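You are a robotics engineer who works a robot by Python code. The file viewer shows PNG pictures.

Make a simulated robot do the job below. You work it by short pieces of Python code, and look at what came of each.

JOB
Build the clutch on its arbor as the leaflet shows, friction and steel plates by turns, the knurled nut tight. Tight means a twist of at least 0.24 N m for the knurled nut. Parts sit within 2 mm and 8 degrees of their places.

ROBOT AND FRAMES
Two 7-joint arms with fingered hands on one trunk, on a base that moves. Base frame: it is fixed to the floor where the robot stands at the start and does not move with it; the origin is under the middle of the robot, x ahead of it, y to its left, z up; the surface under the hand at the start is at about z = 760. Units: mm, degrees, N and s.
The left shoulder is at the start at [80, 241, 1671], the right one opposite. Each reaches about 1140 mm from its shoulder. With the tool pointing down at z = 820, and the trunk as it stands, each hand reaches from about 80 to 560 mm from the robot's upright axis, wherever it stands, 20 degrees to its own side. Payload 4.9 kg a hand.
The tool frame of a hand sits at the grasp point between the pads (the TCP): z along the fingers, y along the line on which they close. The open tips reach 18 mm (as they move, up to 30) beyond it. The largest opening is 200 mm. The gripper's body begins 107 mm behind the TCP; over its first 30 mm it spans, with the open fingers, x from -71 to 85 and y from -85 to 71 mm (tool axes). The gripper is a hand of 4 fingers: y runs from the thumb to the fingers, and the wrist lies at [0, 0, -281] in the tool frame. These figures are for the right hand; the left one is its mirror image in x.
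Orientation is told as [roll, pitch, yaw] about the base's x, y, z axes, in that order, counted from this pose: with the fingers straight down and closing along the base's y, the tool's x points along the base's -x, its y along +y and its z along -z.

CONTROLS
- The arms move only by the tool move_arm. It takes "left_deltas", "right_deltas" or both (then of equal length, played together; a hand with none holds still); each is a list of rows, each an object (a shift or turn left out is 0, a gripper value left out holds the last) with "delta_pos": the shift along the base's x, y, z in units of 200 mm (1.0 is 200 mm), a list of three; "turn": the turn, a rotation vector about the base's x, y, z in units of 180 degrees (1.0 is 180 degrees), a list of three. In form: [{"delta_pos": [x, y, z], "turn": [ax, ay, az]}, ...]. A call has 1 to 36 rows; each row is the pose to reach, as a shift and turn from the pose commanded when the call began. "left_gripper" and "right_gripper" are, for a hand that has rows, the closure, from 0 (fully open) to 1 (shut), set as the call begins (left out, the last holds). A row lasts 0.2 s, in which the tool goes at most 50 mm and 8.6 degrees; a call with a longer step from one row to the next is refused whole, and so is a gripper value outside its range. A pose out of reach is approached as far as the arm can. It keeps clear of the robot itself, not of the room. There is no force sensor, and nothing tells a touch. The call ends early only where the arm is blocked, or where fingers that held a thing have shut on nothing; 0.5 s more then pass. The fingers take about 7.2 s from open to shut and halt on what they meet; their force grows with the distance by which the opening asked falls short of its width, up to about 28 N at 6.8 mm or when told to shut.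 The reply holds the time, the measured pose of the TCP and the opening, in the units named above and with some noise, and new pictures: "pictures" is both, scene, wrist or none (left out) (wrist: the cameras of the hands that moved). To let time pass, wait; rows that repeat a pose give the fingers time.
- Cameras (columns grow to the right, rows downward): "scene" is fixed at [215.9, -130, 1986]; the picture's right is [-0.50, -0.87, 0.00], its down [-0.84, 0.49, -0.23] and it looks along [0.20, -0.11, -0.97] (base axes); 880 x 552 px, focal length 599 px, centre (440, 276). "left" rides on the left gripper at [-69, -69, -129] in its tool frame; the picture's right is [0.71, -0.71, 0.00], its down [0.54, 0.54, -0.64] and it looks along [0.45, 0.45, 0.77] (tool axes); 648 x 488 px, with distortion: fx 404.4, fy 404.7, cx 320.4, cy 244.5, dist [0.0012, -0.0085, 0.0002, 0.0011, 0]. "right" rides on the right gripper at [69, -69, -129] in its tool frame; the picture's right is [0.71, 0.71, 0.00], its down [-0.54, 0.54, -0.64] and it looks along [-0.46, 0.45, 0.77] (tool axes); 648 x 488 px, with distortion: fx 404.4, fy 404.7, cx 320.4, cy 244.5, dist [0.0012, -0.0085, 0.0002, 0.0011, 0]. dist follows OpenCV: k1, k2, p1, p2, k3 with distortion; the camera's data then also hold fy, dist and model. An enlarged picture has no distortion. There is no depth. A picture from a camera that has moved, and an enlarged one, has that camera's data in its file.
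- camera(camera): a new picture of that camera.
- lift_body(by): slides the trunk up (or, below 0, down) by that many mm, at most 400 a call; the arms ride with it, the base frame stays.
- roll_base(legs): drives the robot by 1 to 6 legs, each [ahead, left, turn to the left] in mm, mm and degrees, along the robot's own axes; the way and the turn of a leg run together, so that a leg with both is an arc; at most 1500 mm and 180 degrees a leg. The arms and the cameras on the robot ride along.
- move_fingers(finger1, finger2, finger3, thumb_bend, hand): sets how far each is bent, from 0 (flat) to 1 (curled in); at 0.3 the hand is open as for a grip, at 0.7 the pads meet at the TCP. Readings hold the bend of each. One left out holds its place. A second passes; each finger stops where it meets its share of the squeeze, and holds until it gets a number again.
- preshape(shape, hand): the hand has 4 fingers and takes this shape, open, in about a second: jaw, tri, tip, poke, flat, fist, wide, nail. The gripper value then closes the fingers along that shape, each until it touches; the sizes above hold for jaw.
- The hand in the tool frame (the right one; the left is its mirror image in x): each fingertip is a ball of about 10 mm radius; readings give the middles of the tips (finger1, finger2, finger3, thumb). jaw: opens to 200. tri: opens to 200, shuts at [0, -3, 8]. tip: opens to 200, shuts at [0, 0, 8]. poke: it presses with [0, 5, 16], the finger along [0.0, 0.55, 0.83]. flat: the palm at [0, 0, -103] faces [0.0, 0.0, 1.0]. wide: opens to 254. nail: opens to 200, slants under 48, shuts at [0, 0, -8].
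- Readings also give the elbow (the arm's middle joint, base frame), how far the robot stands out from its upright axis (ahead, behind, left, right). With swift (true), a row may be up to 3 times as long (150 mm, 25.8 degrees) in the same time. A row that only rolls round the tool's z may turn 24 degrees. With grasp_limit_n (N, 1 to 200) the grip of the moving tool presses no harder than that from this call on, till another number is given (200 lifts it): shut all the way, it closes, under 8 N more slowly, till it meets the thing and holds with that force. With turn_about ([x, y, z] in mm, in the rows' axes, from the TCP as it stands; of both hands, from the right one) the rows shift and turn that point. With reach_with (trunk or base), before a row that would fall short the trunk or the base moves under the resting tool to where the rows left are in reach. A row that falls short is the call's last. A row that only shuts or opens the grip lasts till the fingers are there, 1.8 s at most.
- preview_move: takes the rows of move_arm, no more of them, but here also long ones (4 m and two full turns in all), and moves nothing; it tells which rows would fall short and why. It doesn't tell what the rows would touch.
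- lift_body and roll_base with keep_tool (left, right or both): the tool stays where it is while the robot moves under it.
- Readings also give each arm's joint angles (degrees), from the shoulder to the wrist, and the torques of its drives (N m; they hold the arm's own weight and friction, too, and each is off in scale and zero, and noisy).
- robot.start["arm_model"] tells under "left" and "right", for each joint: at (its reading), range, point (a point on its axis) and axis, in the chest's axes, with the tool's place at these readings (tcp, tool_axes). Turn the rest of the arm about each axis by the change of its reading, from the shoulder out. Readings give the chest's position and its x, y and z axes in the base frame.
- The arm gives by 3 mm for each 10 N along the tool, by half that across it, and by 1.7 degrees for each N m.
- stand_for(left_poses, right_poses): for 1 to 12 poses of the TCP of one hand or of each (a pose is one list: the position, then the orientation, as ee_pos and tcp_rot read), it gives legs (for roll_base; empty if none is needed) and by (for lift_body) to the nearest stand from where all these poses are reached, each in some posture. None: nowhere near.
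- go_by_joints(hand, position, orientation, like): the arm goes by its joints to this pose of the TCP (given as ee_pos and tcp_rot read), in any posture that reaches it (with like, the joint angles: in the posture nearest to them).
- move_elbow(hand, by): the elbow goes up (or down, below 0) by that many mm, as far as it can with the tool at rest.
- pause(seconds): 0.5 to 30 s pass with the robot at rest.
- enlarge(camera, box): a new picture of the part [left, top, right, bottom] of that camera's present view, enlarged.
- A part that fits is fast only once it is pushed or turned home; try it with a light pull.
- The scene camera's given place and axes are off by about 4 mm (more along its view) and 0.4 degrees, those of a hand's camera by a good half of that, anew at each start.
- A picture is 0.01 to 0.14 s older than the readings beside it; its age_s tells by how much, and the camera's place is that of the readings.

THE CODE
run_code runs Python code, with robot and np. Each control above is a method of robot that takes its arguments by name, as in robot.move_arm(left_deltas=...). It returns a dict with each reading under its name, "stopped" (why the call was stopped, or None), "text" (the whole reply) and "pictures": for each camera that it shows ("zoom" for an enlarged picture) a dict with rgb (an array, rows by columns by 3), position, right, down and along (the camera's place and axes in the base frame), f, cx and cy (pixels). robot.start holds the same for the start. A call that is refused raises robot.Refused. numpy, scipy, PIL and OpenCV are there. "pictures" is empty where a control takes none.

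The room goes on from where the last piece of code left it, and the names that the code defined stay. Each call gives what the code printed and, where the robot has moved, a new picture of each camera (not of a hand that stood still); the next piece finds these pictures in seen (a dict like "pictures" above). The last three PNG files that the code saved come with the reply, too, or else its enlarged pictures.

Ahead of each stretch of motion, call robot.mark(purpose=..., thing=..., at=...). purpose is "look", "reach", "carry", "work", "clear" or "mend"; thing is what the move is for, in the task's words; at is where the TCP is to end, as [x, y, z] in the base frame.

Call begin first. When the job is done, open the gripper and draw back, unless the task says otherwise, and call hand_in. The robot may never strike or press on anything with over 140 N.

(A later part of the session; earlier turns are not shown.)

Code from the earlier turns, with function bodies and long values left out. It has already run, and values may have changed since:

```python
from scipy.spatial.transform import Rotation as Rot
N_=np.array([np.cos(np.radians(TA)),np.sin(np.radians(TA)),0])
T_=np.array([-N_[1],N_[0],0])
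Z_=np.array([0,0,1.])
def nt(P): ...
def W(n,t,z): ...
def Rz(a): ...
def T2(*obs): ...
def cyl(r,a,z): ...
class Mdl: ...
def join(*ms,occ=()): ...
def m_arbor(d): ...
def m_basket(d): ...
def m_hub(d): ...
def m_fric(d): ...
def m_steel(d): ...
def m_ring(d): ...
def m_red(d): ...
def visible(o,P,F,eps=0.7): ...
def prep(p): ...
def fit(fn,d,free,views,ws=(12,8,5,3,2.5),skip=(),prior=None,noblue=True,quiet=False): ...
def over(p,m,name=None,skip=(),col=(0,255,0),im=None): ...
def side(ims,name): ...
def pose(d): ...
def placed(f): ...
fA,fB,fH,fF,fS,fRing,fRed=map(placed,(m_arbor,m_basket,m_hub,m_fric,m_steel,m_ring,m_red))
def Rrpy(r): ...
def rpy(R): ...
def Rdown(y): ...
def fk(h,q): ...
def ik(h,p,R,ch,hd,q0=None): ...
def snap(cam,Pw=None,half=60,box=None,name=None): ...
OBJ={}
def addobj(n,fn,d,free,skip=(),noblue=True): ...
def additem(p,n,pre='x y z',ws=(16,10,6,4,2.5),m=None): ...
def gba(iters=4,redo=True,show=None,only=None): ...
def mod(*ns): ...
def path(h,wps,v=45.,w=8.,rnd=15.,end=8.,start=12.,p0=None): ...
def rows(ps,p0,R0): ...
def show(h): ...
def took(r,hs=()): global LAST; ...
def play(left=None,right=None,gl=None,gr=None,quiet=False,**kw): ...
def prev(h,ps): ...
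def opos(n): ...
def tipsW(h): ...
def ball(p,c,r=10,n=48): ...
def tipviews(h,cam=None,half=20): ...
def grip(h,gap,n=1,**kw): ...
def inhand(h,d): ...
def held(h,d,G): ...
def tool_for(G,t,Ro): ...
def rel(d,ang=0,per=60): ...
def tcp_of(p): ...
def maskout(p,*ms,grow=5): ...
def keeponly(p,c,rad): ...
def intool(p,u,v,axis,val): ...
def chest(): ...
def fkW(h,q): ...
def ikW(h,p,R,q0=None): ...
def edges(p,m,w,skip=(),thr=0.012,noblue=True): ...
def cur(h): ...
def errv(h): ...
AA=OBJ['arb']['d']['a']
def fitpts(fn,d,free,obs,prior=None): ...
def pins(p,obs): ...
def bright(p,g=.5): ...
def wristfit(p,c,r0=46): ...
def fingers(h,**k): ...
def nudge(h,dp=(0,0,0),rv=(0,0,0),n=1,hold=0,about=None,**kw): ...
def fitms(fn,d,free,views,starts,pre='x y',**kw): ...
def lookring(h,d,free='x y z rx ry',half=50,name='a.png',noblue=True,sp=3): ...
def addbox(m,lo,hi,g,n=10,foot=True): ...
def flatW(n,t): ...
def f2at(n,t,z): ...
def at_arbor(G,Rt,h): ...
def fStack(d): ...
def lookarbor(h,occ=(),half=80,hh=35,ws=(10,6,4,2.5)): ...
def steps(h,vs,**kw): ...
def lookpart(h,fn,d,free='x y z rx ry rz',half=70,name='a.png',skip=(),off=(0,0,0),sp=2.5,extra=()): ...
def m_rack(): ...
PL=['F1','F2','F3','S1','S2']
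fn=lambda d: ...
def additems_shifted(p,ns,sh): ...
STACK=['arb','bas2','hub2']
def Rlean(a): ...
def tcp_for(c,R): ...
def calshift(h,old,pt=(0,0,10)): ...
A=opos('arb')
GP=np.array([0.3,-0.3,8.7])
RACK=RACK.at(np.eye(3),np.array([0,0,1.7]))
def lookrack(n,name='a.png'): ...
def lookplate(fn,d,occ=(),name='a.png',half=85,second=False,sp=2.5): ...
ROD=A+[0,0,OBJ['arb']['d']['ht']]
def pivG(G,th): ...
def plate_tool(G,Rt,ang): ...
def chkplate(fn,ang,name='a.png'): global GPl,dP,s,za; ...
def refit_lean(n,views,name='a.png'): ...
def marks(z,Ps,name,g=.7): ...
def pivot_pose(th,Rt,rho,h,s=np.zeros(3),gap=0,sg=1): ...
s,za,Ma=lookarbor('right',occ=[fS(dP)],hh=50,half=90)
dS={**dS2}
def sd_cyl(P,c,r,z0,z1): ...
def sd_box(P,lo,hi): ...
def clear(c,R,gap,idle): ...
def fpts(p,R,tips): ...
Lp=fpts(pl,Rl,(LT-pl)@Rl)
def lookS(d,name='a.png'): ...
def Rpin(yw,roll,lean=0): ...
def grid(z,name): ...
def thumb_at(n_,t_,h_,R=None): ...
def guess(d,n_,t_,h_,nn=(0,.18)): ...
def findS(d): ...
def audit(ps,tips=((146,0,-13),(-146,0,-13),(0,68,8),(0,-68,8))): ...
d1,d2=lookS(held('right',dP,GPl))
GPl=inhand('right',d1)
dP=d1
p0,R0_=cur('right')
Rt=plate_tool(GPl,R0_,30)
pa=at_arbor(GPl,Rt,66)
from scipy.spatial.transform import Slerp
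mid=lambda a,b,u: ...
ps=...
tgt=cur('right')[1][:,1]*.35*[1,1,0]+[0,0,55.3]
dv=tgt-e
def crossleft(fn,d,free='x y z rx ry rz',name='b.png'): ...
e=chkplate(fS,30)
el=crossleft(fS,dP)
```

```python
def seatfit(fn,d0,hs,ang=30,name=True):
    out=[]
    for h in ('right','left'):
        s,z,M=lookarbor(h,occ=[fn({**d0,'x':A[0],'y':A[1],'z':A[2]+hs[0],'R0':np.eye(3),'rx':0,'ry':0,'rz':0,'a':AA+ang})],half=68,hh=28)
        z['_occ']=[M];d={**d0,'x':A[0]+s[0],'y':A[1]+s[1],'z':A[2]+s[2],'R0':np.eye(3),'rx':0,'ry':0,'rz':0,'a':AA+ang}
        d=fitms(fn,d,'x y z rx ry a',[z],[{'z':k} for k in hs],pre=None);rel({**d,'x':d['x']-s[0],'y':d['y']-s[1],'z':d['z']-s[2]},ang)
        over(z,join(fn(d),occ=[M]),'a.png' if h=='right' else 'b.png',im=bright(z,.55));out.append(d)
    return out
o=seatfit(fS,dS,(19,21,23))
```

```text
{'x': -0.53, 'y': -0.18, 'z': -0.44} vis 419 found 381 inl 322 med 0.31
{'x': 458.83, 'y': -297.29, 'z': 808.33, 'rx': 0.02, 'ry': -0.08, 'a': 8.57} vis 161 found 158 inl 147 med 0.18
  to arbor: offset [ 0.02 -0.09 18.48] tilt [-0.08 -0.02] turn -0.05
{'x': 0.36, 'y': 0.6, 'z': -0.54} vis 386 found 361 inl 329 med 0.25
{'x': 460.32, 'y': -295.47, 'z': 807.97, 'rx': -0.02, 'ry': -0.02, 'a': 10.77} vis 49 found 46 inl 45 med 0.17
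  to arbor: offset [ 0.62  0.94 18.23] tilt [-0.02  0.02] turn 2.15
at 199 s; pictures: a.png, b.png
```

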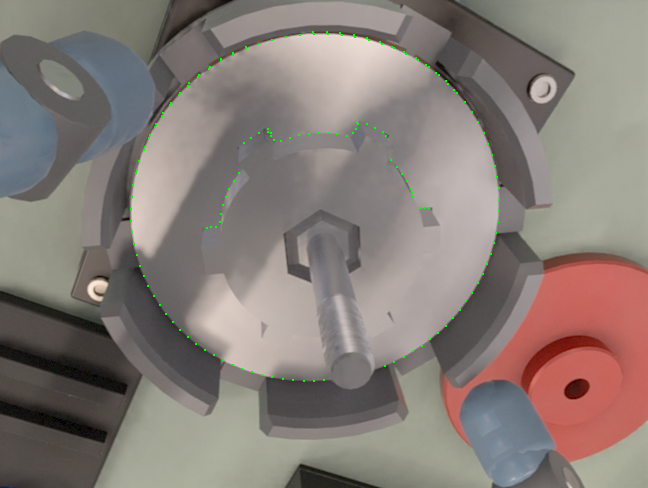

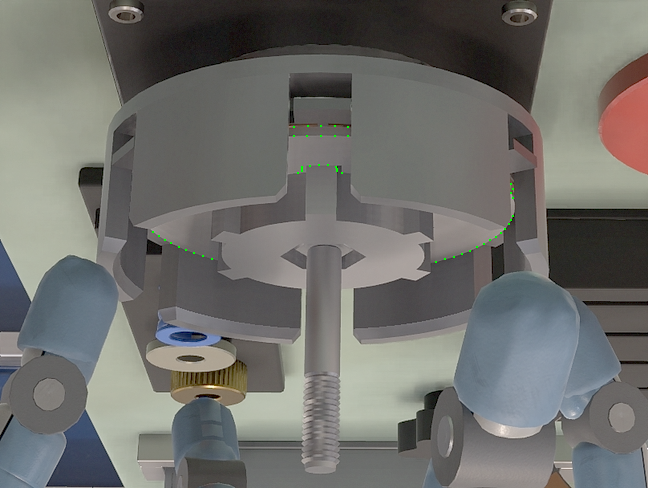

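```python
OBJ['s1']={'fn':fS,'d':{**dS,'x':A[0],'y':A[1],'z':A[2]+18.45,'R0':np.eye(3),'rx':0,'ry':0,'rz':0,'a':AA+30}}
def sd_disc(P,n):
    Ro,c=pose(OBJ[n]['d']);Q=(P-c)@Ro;a=np.linalg.norm(Q[:,:2],axis=1)-(53.6 if n[0]=='F' else 53);b=abs(Q[:,2])-2
    o=np.hypot(np.maximum(a,0),np.maximum(b,0))
    if n[0]=='F':
        for k in range(0,360,60):
            q=abs(Q@Rz(k)-[57,0,0])-[5,7,1.5];o=np.minimum(o,np.linalg.norm(np.maximum(q,0),axis=1))
    return o
def handpts(p,R,gap,idle):
    u=np.linspace(0,1,20)[:,None];r=gap/2+10;F={}
    for k,sg in (('+x',1),('-x',-1)): F[k]=np.array([sg*55,0,-108])*(1-u)+u*np.array([sg*idle[0],0,idle[1]])
    dip=np.interp(r,[10,36,60,78,110],[31,55,73,88,112]),np.interp(r,[10,36,60,78,110],[-6,-10,-13,-15,-17]);pip=np.interp(r,[10,36,60,78,110],[62,74,85,92,100]),-52
    for k,sg in (('f',1),('th',-1)):
        K=np.array([[0,sg*r,8],[0,sg*dip[0],dip[1]],[0,sg*pip[0],pip[1]],[0,sg*55,-108]]);F[k]=np.vstack([K[i]*(1-u[::3])+K[i+1]*u[::3] for i in range(3)])
    return {k:p+(v+[.3,-.3,.7])@R.T for k,v in F.items()}
def audit(ps,gap=130,idle=(146,-13),thr=10,skip=()):
    an=nt(A);rc=opos('red')
    for i,(p,R) in enumerate(ps):
        out={}
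        for k,P in handpts(p,R,gap,idle).items():
            obs={'basket':sd_cyl(P,A,62.2,A[2],A[2]+38),'rod':sd_cyl(P,A,5,790,881),'base':sd_box(P,[an[0]-60,an[1]-70,700],[an[0]+60,an[1]+70,776]),'rack':sd_box(P,[590,-408,700],[700,-232,790]),'table':P[:,2]-760.3,
             'cyl':sd_cyl(P,W(690,-485,0),27,700,787),'knob':sd_cyl(P,W(588,-475,0),26,700,790),'box':sd_box(P,[443,-850,700],[643,-561,827]),'leaf':765-np.array([nt(x)[0] for x in P]),'left':np.linalg.norm(P[:,None]-Lp[None],axis=2).min(1)-12,'tray':sd_box(P,[448,-430,700],[508,-192,769])}
            if 'red' in LOOSE: obs['red']=np.minimum(sd_cyl(P,rc,52.5,700,770.5),sd_cyl(P,rc,19.5,700,780.5))
            for n,rr,top in (('spr',12.3,789),('wa',18,782),('nut',16,783)):
                if n in LOOSE: obs[n]=sd_cyl(P,opos(n),rr,700,top)
            for n in PL: obs[n]=sd_disc(P,n)
            for n,dd in obs.items():
                if dd.min()-11<thr and k+' '+n not in skip: out[k+' '+n]=round(float(dd.min()-11),1)
        print(i,nt(p+R@GP),out)
LOOSE=['red','spr','wa','nut']
RF=Rlean(20);pF=tcp_for(opos('F2'),RF);p0,R0_=cur('right')
ps=path('right',[(p0+[0,0,62],mid(R0_,RF,.2)),(np.r_[(pF*.75+p0*.25)[:2],912],mid(R0_,RF,.8)),(pF+[0,0,62],RF),(pF+[0,0,28],RF)],v=36,rnd=15)
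audit(ps,136);prev('right',ps)
```

```text
0 [ 536.12 -109.25  852.49] {}
1 [ 536.04 -109.61  877.45] {}
2 [ 544.39 -123.3   901.19] {}
3 [ 563.61 -153.75  901.76] {}
4 [ 582.85 -184.19  902.32] {}
5 [ 602.12 -214.64  902.93] {}
6 [ 621.31 -244.91  901.09] {}
7 [ 637.42 -270.26  890.25] {}
8 [ 645.82 -283.49  874.52] {}
9 [ 646.01 -283.77  858.54] {}
10 [ 646.01 -283.77  850.33] {}
preview 11 every row is in reach
right fingertips at the last pose, as now bent (base frame): [[550.0, -367.0, 820.0], [561.0, -524.0, 850.0], [452.0, -619.0, 918.0], [437.0, -475.0, 850.0]]
at 199 s; pictures: scene
```

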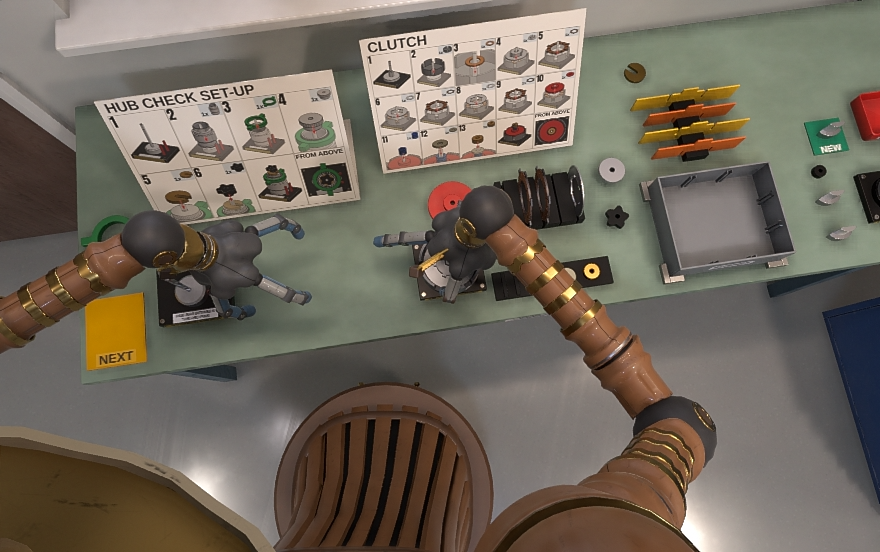

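```python
robot.mark(purpose='reach',thing='friction plate',at=[float(x) for x in pF])
r=play(right=ps,gr=138)
dF,e=lookrack('F2',name='b.png')
if np.linalg.norm(e[:2])<4:
    e2=e-RF@np.array([.2,0,-1.7])
    steps('right',[e2*[1,1,.25],e2*[1,1,.6],e2*[1,1,.87],e2],right_gripper=1-132/200)
    dF,e=lookrack('F2');print('centre-GP in tool',e@cur('right')[1])
```

```text
TEXT ["right joints allow a turn about the tool's z of: [170.0, -230.0]"]
right t 201.5 pos [499.2, -497.3, 856.9] rot [-0.2, -20.2, -111.2] gap 137.0 bend [0.0, 0.43, 0.0, 0.43] 
   tips [[145.9, 0.4, -13.3], [0.1, 77.9, 7.5], [-145.9, -0.1, -13.2], [-0.2, -79.0, 7.8]] 
   q [53.4, 51.7, -101.7, 91.9, 34.8, -94.2, 37.2] tau [0.67, 32.58, 9.6, 10.91, -1.11, -0.12, 0.01] elbow [ 298. -402. 1207.] chest [108.7, 103.1, 1490.7]
   rows 11 miss [0.26 0.23 0.68] [-0.07  0.18  0.14]
{'x': 498.21, 'y': -499.5, 'z': 823.29} vis 232 found 232 inl 191 med 0.44
  plate minus grip point (n,t,z) [ -0.28  -0.36 -27.73] frame shift [-0.16 -0.02  0.96]
TEXT ["right joints allow a turn about the tool's z of: [170.0, -230.0]"]
right t 202.7 pos [498.4, -497.6, 829.7] rot [0.0, -20.1, -111.2] gap 131.6 bend [0.0, 0.44, 0.0, 0.44] 
   tips [[143.8, -0.5, -11.6], [0.0, 76.0, 8.7], [-145.8, -0.6, -14.4], [0.9, -74.9, 8.8]] 
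   q [52.8, 50.7, -103.1, 88.5, 33.9, -90.9, 37.1] tau [0.59, 32.93, 9.49, 11.05, -1.01, -0.24, -0.02] elbow [ 301. -394. 1199.] chest [108.7, 103.1, 1490.8]
{'x': 497.37, 'y': -498.76, 'z': 822.5} vis 216 found 214 inl 178 med 0.45
  plate minus grip point (n,t,z) [-0.04  2.07  1.06] frame shift [-0.99  0.73  0.17]
centre-GP in tool [ 1.57 -0.03 -1.71]
at 203 s; pictures: scene, right, b.png, a.png
```

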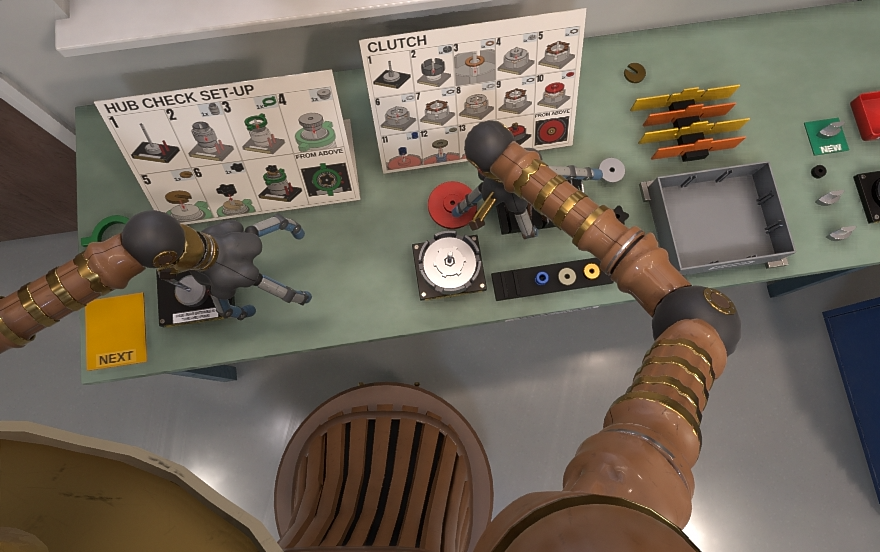

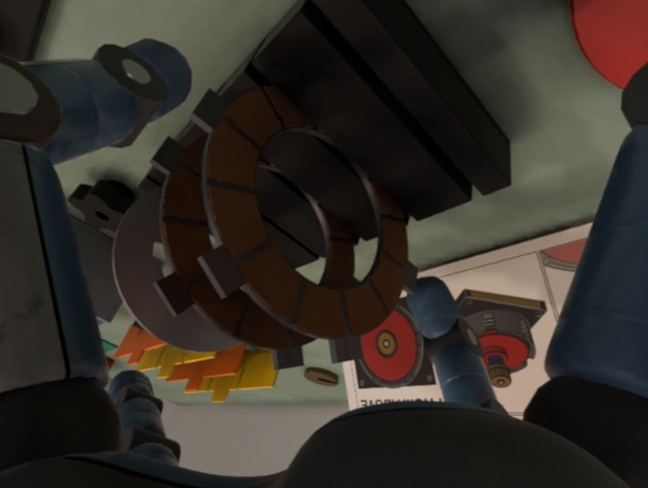

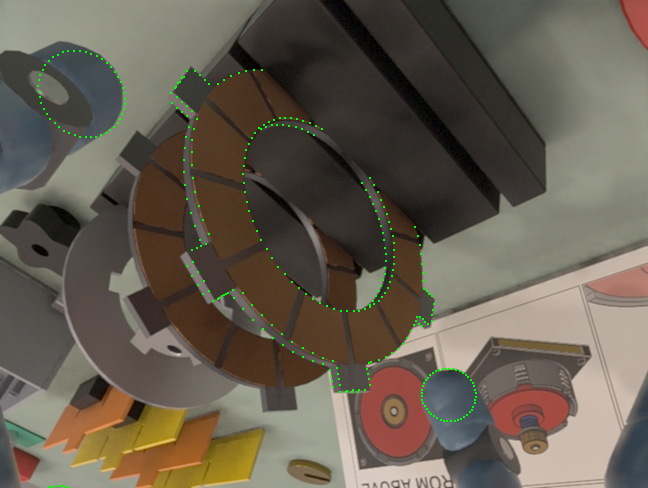

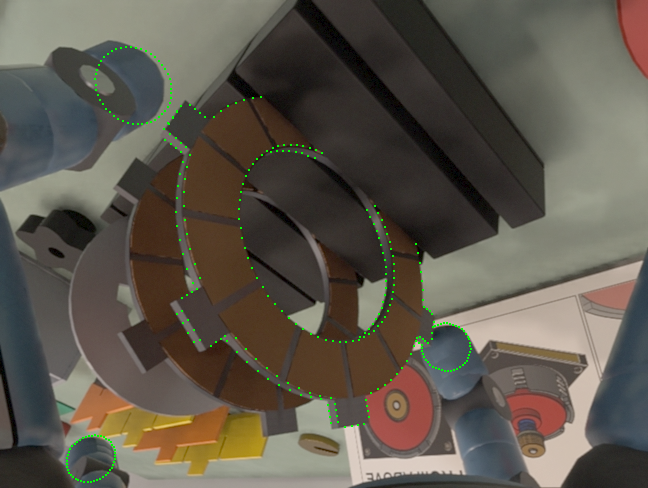

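```python
sh=T_*1.4
steps('right',[sh]*6+[sh+Z_*4,sh+Z_*10,sh+Z_*16],right_gripper=1-108/200,grasp_limit_n=5)
PL.remove('F2')
dP,GPl,z=lookplate(fF,{**dF,'z':dF['z']+16},occ=[RACK])
```

```text
TEXT ["right joints allow a turn about the tool's z of: [170.0, -230.0]"]
right t 204.9 pos [499.2, -497.1, 845.2] rot [0.0, -20.1, -111.0] gap 119.4 bend [0.14, 0.46, 0.22, 0.46] 
   tips [[130.9, 0.0, -2.0], [0.2, 70.2, 8.1], [-120.3, 0.2, 4.3], [-0.2, -69.0, 8.1]] 
   q [53.1, 51.2, -102.4, 90.5, 34.3, -92.7, 37.3] tau [-0.73, 33.41, 10.15, 10.52, -0.98, -0.34, 0.03] elbow [ 300. -397. 1202.] chest [108.6, 103.0, 1490.8]
{'x': 497.76, 'y': -498.71, 'z': 837.21, 'rx': -1.6, 'ry': 0.3, 'rz': 0.02} vis 252 found 241 inl 199 med 0.46
  centre - grip point [ 0.11  0.27 -1.72] off-plane 0.65 pivot from flat 71.5 side tilt 0.2 spin -0.4
at 205 s; pictures: scene, right, a.png
```

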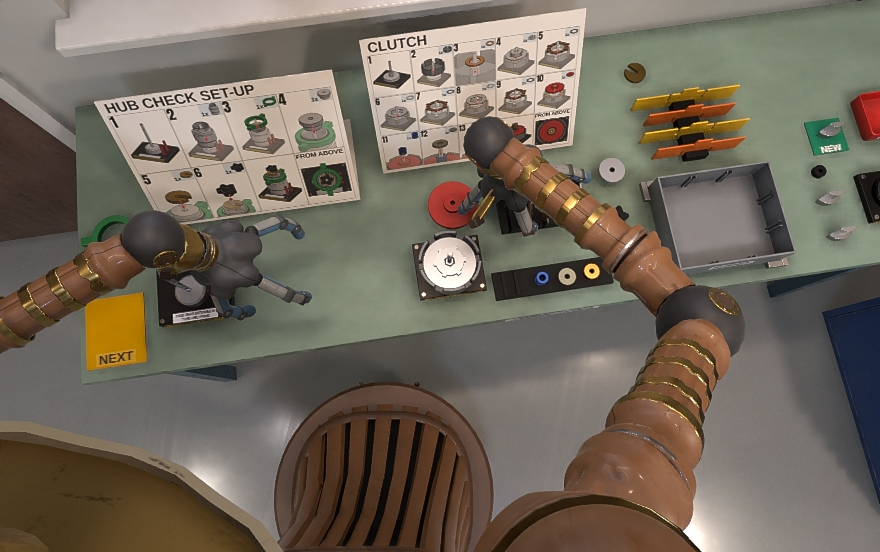

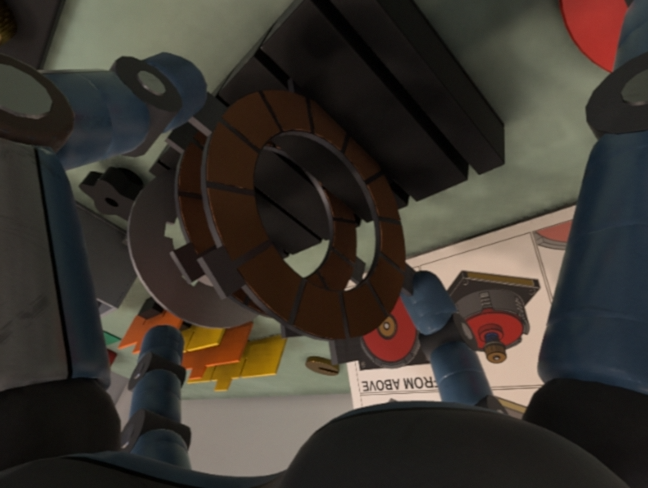

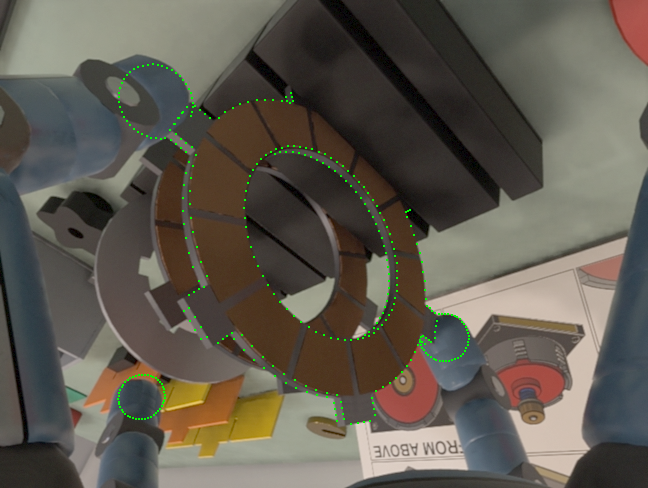

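```python
def Rplace(yw,b): return Rpin(yw,0,-b)          # b>0: hand leans toward tool -x
def hub_pose(th,b,yw,c_in,rho=47,h=2,s=np.zeros(3),gap=0):
    xh=Rz(yw)@T_;t=np.radians(th);E=A+s+xh*30+Z_*32.7;R=Rplace(yw,b)
    g=E-(rho*np.cos(t)-h*np.sin(t))*xh+(rho*np.sin(t)+h*np.cos(t)+gap)*Z_
    return g-R@c_in,R
def plate_audit(ps,fn,Gs):
    for i,((p,R),G) in enumerate(zip(ps,Gs)):
        t=p+R@G[1];P=fn({**dP,'x':t[0],'y':t[1],'z':t[2],'R0':R@G[0],'rx':0,'ry':0,'rz':0,'a':0}).P
        Q=(P-A)@Rz(AA+30);rr=np.linalg.norm(Q[:,:2],axis=1);an=(np.degrees(np.arctan2(Q[:,1],Q[:,0]))+30)%60-30;lat=abs(rr*np.sin(np.radians(an)))
        wall=np.linalg.norm(np.maximum(np.c_[abs(rr-59.1)-3.1,Q[:,2]-38.3,8-lat],0),axis=1).min()
        o={'rod':sd_cyl(P,A,5,790,881).min(),'wall':wall,'hub':sd_cyl(P,A,28,790,A[2]+32.7).min(),'low':Q[:,2].min()}
        for n in PL:o[n]=sd_disc(P,n).min()
        print(i,nt(t-A),{k:round(float(v),1) for k,v in o.items()})
YW=30;p0,R0_=cur('right');pe,Re=hub_pose(53,18.5,YW,GPl[1],gap=7)
ps=path('right',[(p0+[0,0,18],R0_,12),(p0+[0,0,60],R0_),(np.r_[(p0*.35+pe*.65)[:2],950],mid(R0_,Re,.7)),(np.r_[pe[:2],945],Re),(pe,Re)],v=32,rnd=14,start=8,end=5)
audit(ps,119,(122,3));plate_audit(ps,fF,[GPl]*len(ps));prev('right',ps)
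TH=[53,49,43,37,31,25,20,16,13,12];B=[18.5,17,14,11,7.5,4,0,-4,-8,-10]
pv=[hub_pose(t,b,YW,GPl[1]) for t,b in zip(TH,B)]
audit(pv,119,(122,3));plate_audit(pv,fF,[pivG(GPl,t+b) for t,b in zip(TH,B)]);prev('right',ps+pv)
```

```text
0 [ 644.88 -283.96  845.33] {}
1 [ 644.88 -283.96  859.79] {}
2 [ 644.59 -283.49  888.2 ] {}
3 [ 631.63 -262.46  904.  ] {}
4 [ 615.98 -237.16  913.91] {}
5 [ 600.26 -211.87  923.9 ] {}
6 [ 584.49 -186.59  933.98] {}
7 [ 568.26 -160.74  940.71] {}
8 [ 551.56 -134.27  938.88] {}
9 [ 535.28 -108.56  934.07] {}
10 [ 533.84 -106.29  906.73] {}
11 [ 533.84 -106.29  886.16] {}
12 [ 533.84 -106.29  872.94] {}
13 [ 533.84 -106.29  867.05] {}
0 [ 109.2  -173.86   56.63] {'rod': 173.6, 'wall': 117.4, 'hub': 152.0, 'low': 0.6, 'F3': 30.9, 'S2': 103.0}
1 [ 109.2  -173.86   71.08] {'rod': 173.6, 'wall': 119.9, 'hub': 154.5, 'low': 15.1, 'F3': 30.9, 'S2': 103.0}
2 [ 108.91 -173.39   99.49] {'rod': 173.4, 'wall': 125.5, 'hub': 160.1, 'low': 43.5, 'F3': 31.5, 'S2': 103.6}
3 [  95.94 -152.47  115.34] {'rod': 154.3, 'wall': 103.1, 'hub': 137.6, 'low': 59.1, 'F3': 54.6, 'S2': 126.9}
4 [  80.3  -127.33  125.3 ] {'rod': 125.2, 'wall': 76.4, 'hub': 110.1, 'low': 69.1, 'F3': 83.5, 'S2': 156.3}
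5 [  64.6  -102.18  135.32] {'rod': 93.5, 'wall': 57.5, 'hub': 86.6, 'low': 80.0, 'F3': 114.4, 'S2': 186.1}
6 [ 48.85 -77.05 145.41] {'rod': 61.8, 'wall': 56.0, 'hub': 73.3, 'low': 91.7, 'F3': 146.0, 'S2': 215.0}
7 [ 32.67 -51.34 152.14] {'rod': 32.7, 'wall': 62.7, 'hub': 70.6, 'low': 100.8, 'F3': 174.1, 'S2': 240.7}
8 [ 16.01 -24.98 150.29] {'rod': 12.9, 'wall': 68.5, 'hub': 68.9, 'low': 101.6, 'F3': 195.9, 'S2': 261.2}
9 [ -0.22   0.61 145.46] {'rod': 27.9, 'wall': 62.8, 'hub': 68.1, 'low': 99.6, 'F3': 213.2, 'S2': 279.3}
10 [ -1.66   2.87 118.12] {'rod': 18.1, 'wall': 36.1, 'hub': 41.7, 'low': 72.5, 'F3': 202.8, 'S2': 270.8}
11 [-1.66  2.87 97.55] {'rod': 18.1, 'wall': 17.7, 'hub': 21.6, 'low': 51.9, 'F3': 195.7, 'S2': 264.2}
12 [-1.66  2.87 84.32] {'rod': 18.1, 'wall': 8.5, 'hub': 9.6, 'low': 38.7, 'F3': 192.1, 'S2': 260.5}
13 [-1.66  2.87 78.44] {'rod': 18.1, 'wall': 6.2, 'hub': 6.1, 'low': 32.8, 'F3': 190.8, 'S2': 259.1}
preview 14 every row is in reach
right fingertips at the last pose, as now bent (base frame): [[442.0, -173.0, 920.0], [529.0, -283.0, 868.0], [477.0, -408.0, 833.0], [391.0, -304.0, 868.0]]
0 [ 533.84 -106.29  860.05] {}
1 [ 535.18 -108.62  858.08] {}
2 [ 537.07 -111.88  854.8 ] {}
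3 [ 538.78 -114.84  851.15] {}
4 [ 540.29 -117.46  847.18] {'f basket': 9.4, 'th basket': 9.6}
5 [ 541.59 -119.71  842.93] {'f basket': 5.7, 'th basket': 6.0}
6 [ 542.52 -121.31  839.21] {'f basket': 2.8, 'th basket': 3.1}
7 [ 543.15 -122.41  836.15] {'f basket': 0.7, 'th basket': 1.1}
8 [ 543.57 -123.14  833.81] {'f basket': -0.6, 'th basket': -0.2}
9 [ 543.7  -123.37  833.03] {'f basket': -1.0, 'th basket': -0.5}
0 [-1.66  2.87 71.44] {'rod': 15.6, 'wall': 6.2, 'hub': 5.9, 'low': 25.8, 'F3': 189.5, 'S2': 257.5}
1 [-0.34  0.58 69.48] {'rod': 17.5, 'wall': 6.2, 'hub': 6.3, 'low': 26.2, 'F3': 183.2, 'S2': 251.2}
2 [ 1.5  -2.61 66.22] {'rod': 16.7, 'wall': 6.1, 'hub': 6.8, 'low': 26.9, 'F3': 174.5, 'S2': 242.3}
3 [ 3.17 -5.48 62.58] {'rod': 15.9, 'wall': 6.1, 'hub': 6.7, 'low': 27.7, 'F3': 166.0, 'S2': 234.2}
4 [ 4.63 -8.02 58.62] {'rod': 15.3, 'wall': 6.1, 'hub': 5.7, 'low': 28.5, 'F3': 158.4, 'S2': 227.0}
5 [  5.88 -10.18  54.38] {'rod': 14.8, 'wall': 6.2, 'hub': 4.7, 'low': 29.4, 'F3': 151.1, 'S2': 220.8}
6 [  6.74 -11.68  50.65] {'rod': 14.4, 'wall': 6.3, 'hub': 3.7, 'low': 30.1, 'F3': 146.0, 'S2': 216.6}
7 [  7.31 -12.67  47.58] {'rod': 14.2, 'wall': 5.5, 'hub': 3.0, 'low': 30.7, 'F3': 142.6, 'S2': 213.9}
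8 [  7.67 -13.29  45.22] {'rod': 14.0, 'wall': 3.7, 'hub': 2.4, 'low': 31.1, 'F3': 140.6, 'S2': 212.2}
9 [  7.78 -13.47  44.43] {'rod': 14.0, 'wall': 3.0, 'hub': 2.2, 'low': 31.2, 'F3': 140.0, 'S2': 211.7}
preview 24 every row is in reach
right fingertips at the last pose, as now bent (base frame): [[443.0, -182.0, 822.0], [532.0, -302.0, 834.0], [480.0, -430.0, 859.0], [394.0, -323.0, 834.0]]
at 205 s; pictures: scene
```

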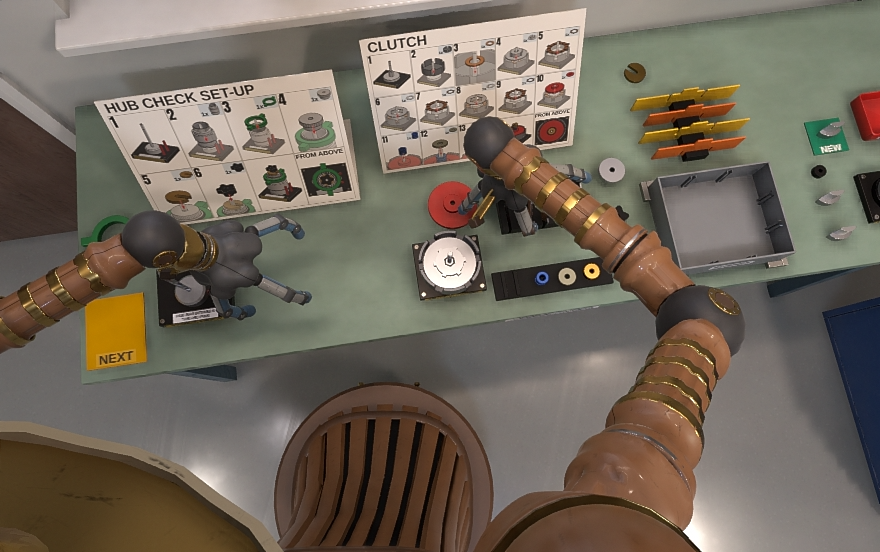

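```python
robot.mark(purpose='carry',thing='friction plate',at=[float(x) for x in A+[0,0,29]])
r=play(right=ps)
e=chkplate(fF,30);print(nt(e))
```

```text
TEXT ["right joints allow a turn about the tool's z of: [190.0, -180.0]"]
right t 208.0 pos [461.4, -295.7, 874.8] rot [-0.2, 18.7, -81.6] gap 119.4 bend [0.14, 0.46, 0.22, 0.46] 
   tips [[130.9, 0.0, -2.0], [0.2, 70.2, 8.1], [-120.3, 0.2, 4.3], [-0.2, -69.0, 8.1]] 
   q [65.4, 44.7, -103.1, 104.2, 61.8, -89.4, 5.4] tau [0.59, 24.73, 8.72, 14.24, 0.6, 0.28, 0.07] elbow [ 223. -401. 1166.] chest [108.2, 103.4, 1491.1]
   rows 14 miss [0.9  0.81 1.9 ] [ 0.29  0.21 -0.15]
{'x': 459.89, 'y': -293.1, 'z': 870.37, 'rx': 0.58, 'ry': 0.15, 'rz': -0.05} vis 281 found 267 inl 224 med 0.38
  centre - grip point [-0.18  0.41 -1.54] off-plane 0.34 pivot from flat 70.9 side tilt 0.3 spin -0.4
{'x': -0.49, 'y': -0.14, 'z': -0.79} vis 373 found 330 inl 282 med 0.37
  to arbor: offset [ 1.04  4.06 80.87] tilt [  6.33 -44.78] turn -0.55
[-0.51  4.16 80.87]
at 208 s; pictures: scene, right, a.png
```

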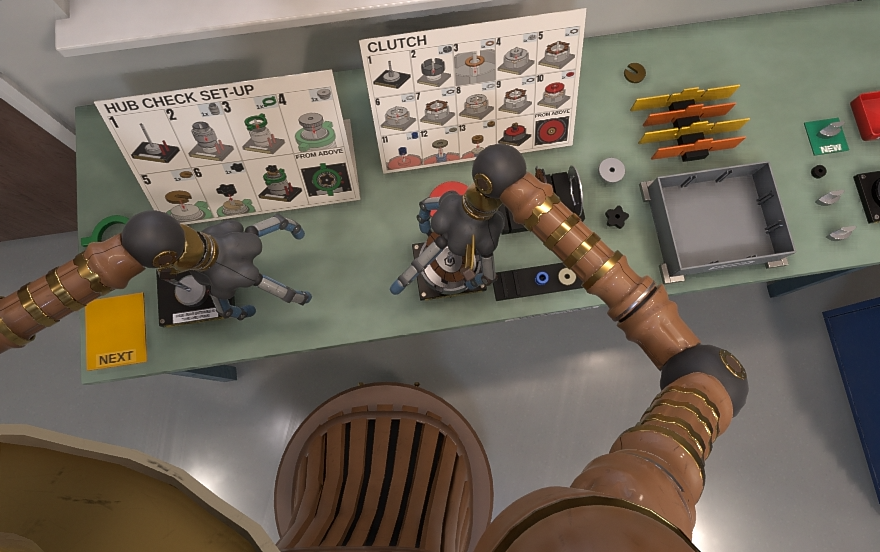

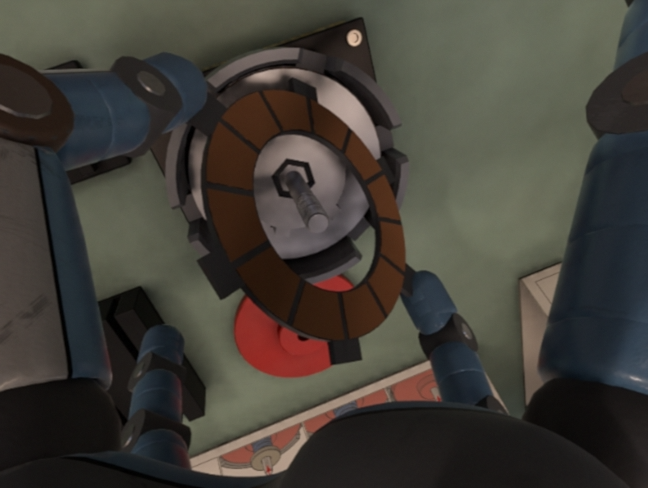

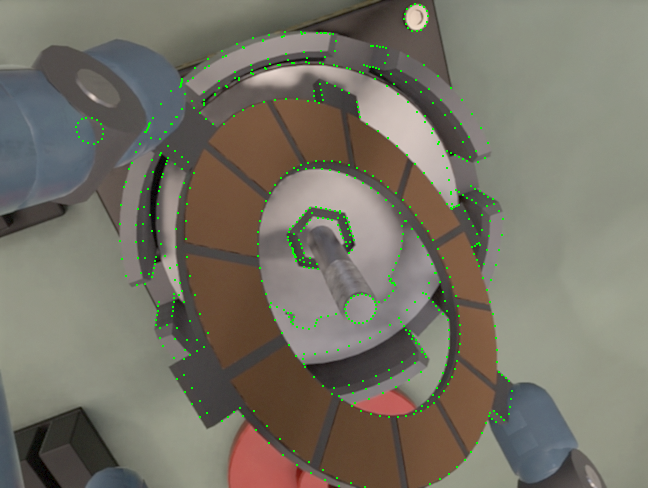

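```python
TH=[52.3,48,42,36,30];B=[18.5,16.5,13,9.5,6]
pv=[hub_pose(52.3,18.5,YW,GPl[1],s=s,gap=4)]+[hub_pose(t,b,YW,GPl[1],s=s) for t,b in zip(TH,B)]
r=play(right=pv);GPl=pivG(GPl,36)
e=chkplate(fF,30,'b.png');print(nt(e))
nn=GPl[0][:,2]*(-np.sign(GPl[0][2,2]));off=(GPl[1]-GP)@nn
if 0.3<off<2.5 and not r['stopped']:
    pv=[hub_pose(t,b,YW,GPl[1],s=s) for t,b in zip([26,22,19,17,16],[2,-2.5,-7,-11,-13])]
    r=play(right=pv);GPl=pivG(GPl,3)
    e=chkplate(fF,30);print(nt(e))
```

```text
TEXT ["right joints allow a turn about the tool's z of: [200.0, -210.0]"]
right t 209.7 pos [459.7, -308.2, 852.7] rot [0.0, 5.9, -81.4] gap 119.4 bend [0.14, 0.46, 0.22, 0.46] 
   tips [[130.9, 0.0, -2.0], [0.2, 70.2, 8.1], [-120.3, 0.2, 4.3], [-0.2, -69.0, 8.1]] 
   q [64.5, 45.9, -109.1, 107.5, 48.4, -87.8, 12.5] tau [0.66, 23.94, 9.16, 14.18, 0.06, 0.12, -0.05] elbow [ 227. -401. 1170.] chest [107.2, 103.1, 1490.0]
   rows 6 miss [-1.    0.48 -2.34] [-0.11  0.06 -0.19]
{'x': 459.03, 'y': -306.56, 'z': 845.63, 'rx': 1.51, 'ry': 0.43, 'rz': 0.11} vis 277 found 267 inl 200 med 0.43
  centre - grip point [-0.36  0.09 -2.11] off-plane 1.54 pivot from flat 34.4 side tilt 0.4 spin -0.2
{'x': -1.29, 'y': 0.13, 'z': -0.52} vis 346 found 308 inl 243 med 0.48
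  to arbor: offset [ 0.97 -9.68 55.88] tilt [  3.6  -27.15] turn -0.49
[ 4.43 -8.66 55.88]
TEXT ["right joints allow a turn about the tool's z of: [190.0, -240.0]"]
right t 211.0 pos [461.5, -312.4, 845.3] rot [0.2, -13.0, -81.1] gap 119.4 bend [0.14, 0.46, 0.22, 0.46] 
   tips [[130.9, 0.0, -2.0], [0.2, 70.2, 8.1], [-120.3, 0.2, 4.3], [-0.2, -69.0, 8.1]] 
   q [59.5, 46.4, -116.3, 111.7, 28.4, -92.8, 25.1] tau [-0.57, 22.0, 8.61, 13.96, -0.98, -0.1, 0.02] elbow [ 253. -392. 1169.] chest [107.2, 103.3, 1490.0]
   rows 5 miss [ 1.92 -0.71  1.77] [-0.04 -0.27  0.29]
{'x': 462.37, 'y': -312.53, 'z': 838.84, 'rx': -0.96, 'ry': -0.23, 'rz': -0.04} vis 282 found 256 inl 191 med 0.44
  centre - grip point [-0.77  0.16 -1.74] off-plane 1.69 pivot from flat 4.0 side tilt 0.3 spin -0.2
{'x': 0.02, 'y': -0.02, 'z': 0.24} vis 326 found 298 inl 213 med 0.44
  to arbor: offset [  3.01 -15.49  48.33] tilt [  2.56 -16.62] turn 0.01
[  8.44 -13.33  48.33]
at 211 s; pictures: scene, right, b.png, a.png
```

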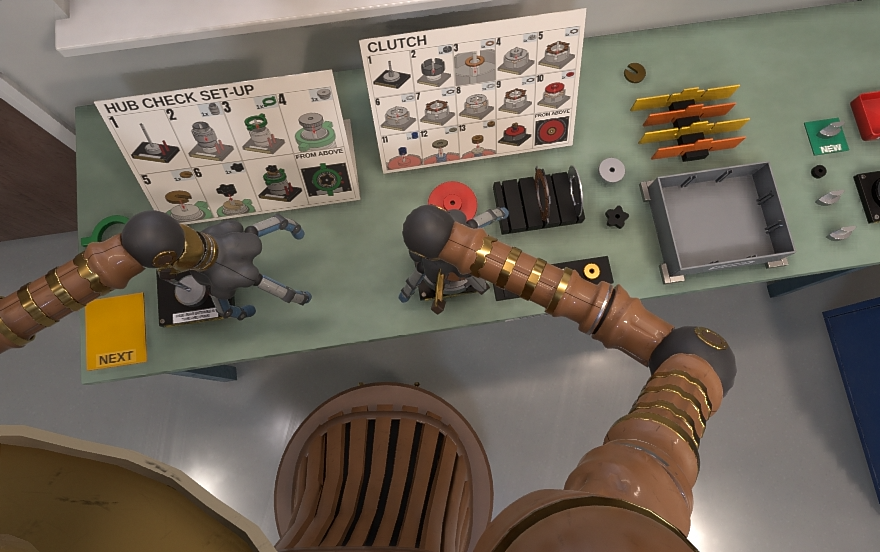

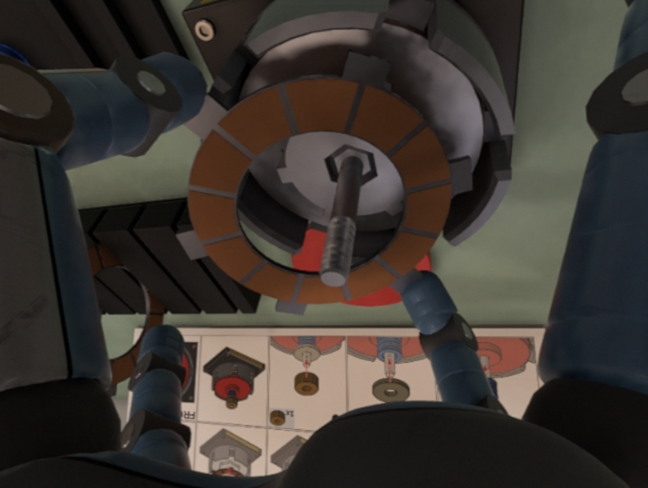

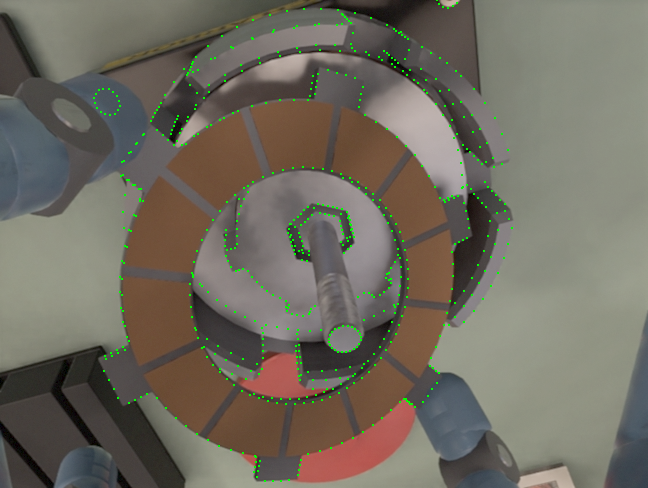

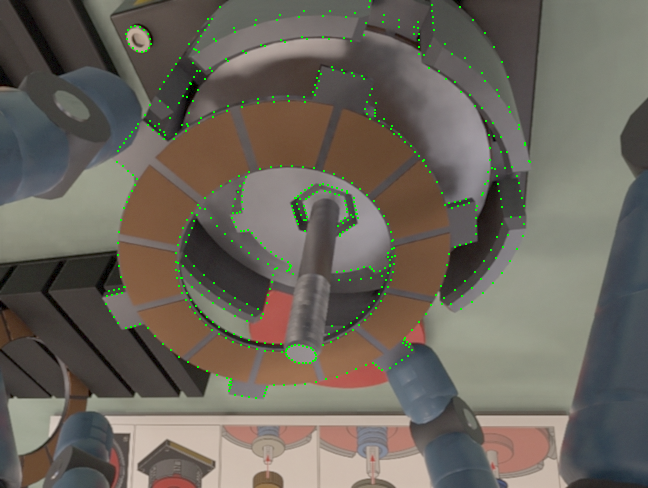

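```python
def centre_over(b=5,h=52):
    Rt=Rplace(YW,b);xh=Rz(YW)@T_;Rm=Rplace(YW,b-4)
    ps=path('right',[(at_arbor(GPl,Rm,56)+s-xh*14,Rm),(at_arbor(GPl,Rt,55)+s-xh*4,Rt),(at_arbor(GPl,Rt,h)+s,Rt)],v=9,w=6,rnd=5,start=6,end=4)
    return play(right=ps)
r=centre_over();GPl=pivG(GPl,11)
e=chkplate(fF,30);print(nt(e))
```

```text
TEXT ["right joints allow a turn about the tool's z of: [250.0, -220.0]"]
right t 212.4 pos [458.8, -296.6, 849.4] rot [-0.5, 4.7, -81.5] gap 119.4 bend [0.14, 0.46, 0.22, 0.46] 
   tips [[130.9, 0.0, -2.0], [0.2, 70.2, 8.1], [-120.3, 0.2, 4.3], [-0.2, -69.0, 8.1]] 
   q [63.8, 45.2, -109.8, 108.0, 46.6, -88.6, 14.1] tau [0.71, 22.59, 8.35, 14.19, -0.13, 0.15, 0.05] elbow [ 230. -399. 1164.] chest [107.2, 103.0, 1490.0]
   rows 5 miss [ 0.23 -1.    0.47] [-0.18  0.41 -0.07]
{'x': 459.49, 'y': -297.85, 'z': 843.03, 'rx': -8.89, 'ry': -1.14, 'rz': 0.08} vis 280 found 261 inl 209 med 0.36
  centre - grip point [-0.55  0.14 -1.77] off-plane 1.47 pivot from flat 20.0 side tilt 0.5 spin -0.2
{'x': 0.21, 'y': -0.41, 'z': 0.77} vis 350 found 328 inl 251 med 0.57
  to arbor: offset [-0.06 -0.43 51.98] tilt [  1.31 -14.87] turn -0.35
[ 0.1  -0.42 51.98]
at 212 s; pictures: scene, right, a.png
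```

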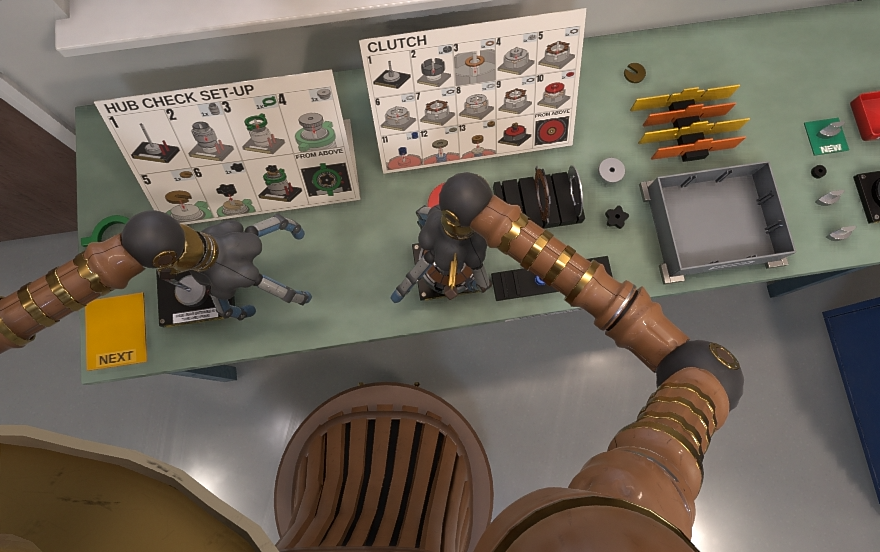

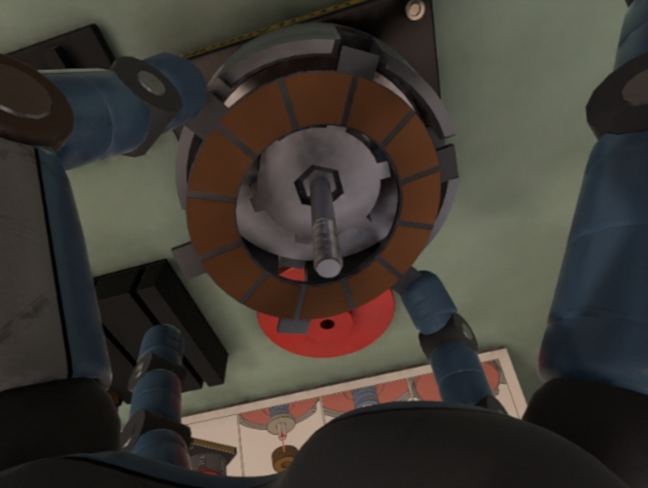

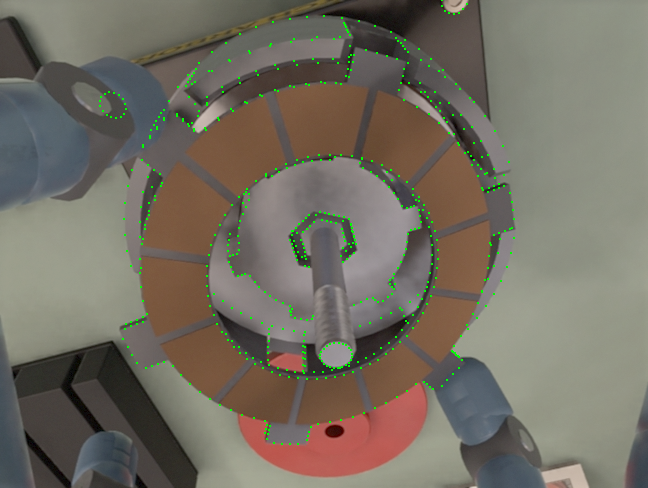

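```python
def lower_in(e,hs,db,dyaw=0,fr=None):
    yh=Rz(YW)@N_;fr=[.7]+[1]*(len(hs)-1) if fr is None else fr
    rs=[dict(delta_pos=[float(x)/200 for x in np.r_[-e[:2],h-e[2]]],turn=[float(x)/180 for x in (yh*db+Z_*dyaw)*f]) for h,f in zip(hs,fr)]
    return took(robot.move_arm(right_deltas=rs,turn_about=[float(x) for x in pose(dP)[1]-cur('right')[0]]),['right'])
lower_in(e,[51,47,42,37,33],4,.3)
e=chkplate(fF,30,'b.png');print(nt(e))
if np.linalg.norm(e[:2])<1.6 and e[2]<35:
    lower_in(e*[.7,.7,1],[29,25.5,22.8],0);GPl=pivG(GPl,11)
    e=chkplate(fF,30);print(nt(e))
```

```text
TEXT ["right joints allow a turn about the tool's z of: [200.0, -210.0]"]
right t 213.8 pos [459.1, -297.7, 828.7] rot [-0.3, 9.0, -80.9] gap 119.4 bend [0.14, 0.46, 0.22, 0.46] 
   tips [[130.9, 0.0, -2.0], [0.2, 70.2, 8.1], [-120.3, 0.2, 4.3], [-0.2, -69.0, 8.1]] 
   q [64.6, 44.2, -109.4, 104.1, 49.9, -85.8, 9.5] tau [-0.98, 21.98, 8.23, 14.74, 0.28, 0.22, 0.05] elbow [ 227. -392. 1162.] chest [107.1, 102.8, 1490.0]
{'x': 457.34, 'y': -297.58, 'z': 823.97, 'rx': 1.43, 'ry': -0.06, 'rz': 0.07} vis 234 found 202 inl 124 med 0.59
  centre - grip point [-1.06  0.01 -2.09] off-plane 1.64 pivot from flat 18.6 side tilt 0.2 spin -0.2
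{'x': -1.35, 'y': -1.17, 'z': 0.29} vis 406 found 386 inl 282 med 0.57
  to arbor: offset [-0.65  0.61 33.41] tilt [ 0.89 -9.53] turn 0.22
[-0.83  0.33 33.41]
TEXT ["right joints allow a turn about the tool's z of: [200.0, -200.0]"]
right t 214.9 pos [459.4, -297.3, 819.0] rot [-0.3, 9.0, -80.9] gap 119.4 bend [0.14, 0.46, 0.22, 0.46] 
   tips [[130.9, 0.0, -2.0], [0.2, 70.2, 8.1], [-120.3, 0.2, 4.3], [0.5, -70.2, 8.4]] 
   q [64.1, 44.2, -110.0, 102.7, 49.9, -84.3, 9.3] tau [0.26, 22.29, 8.32, 14.43, 0.05, 0.31, -0.03] elbow [ 229. -392. 1160.] chest [107.3, 103.5, 1490.9]
{'x': 458.58, 'y': -297.02, 'z': 813.88, 'rx': 0.49, 'ry': -0.12, 'rz': -0.03} vis 198 found 182 inl 120 med 0.61
  centre - grip point [-1.18 -0.21 -2.69] off-plane 2.43 pivot from flat 10.5 side tilt 0.0 spin -0.2
{'x': -1.1, 'y': 0.06, 'z': 0.02} vis 411 found 392 inl 282 med 0.66
  to arbor: offset [ 0.33 -0.06 23.58] tilt [-0.07 -1.48] turn 0.16
[ 0.33  0.07 23.58]
at 215 s; pictures: scene, right, b.png, a.png
```

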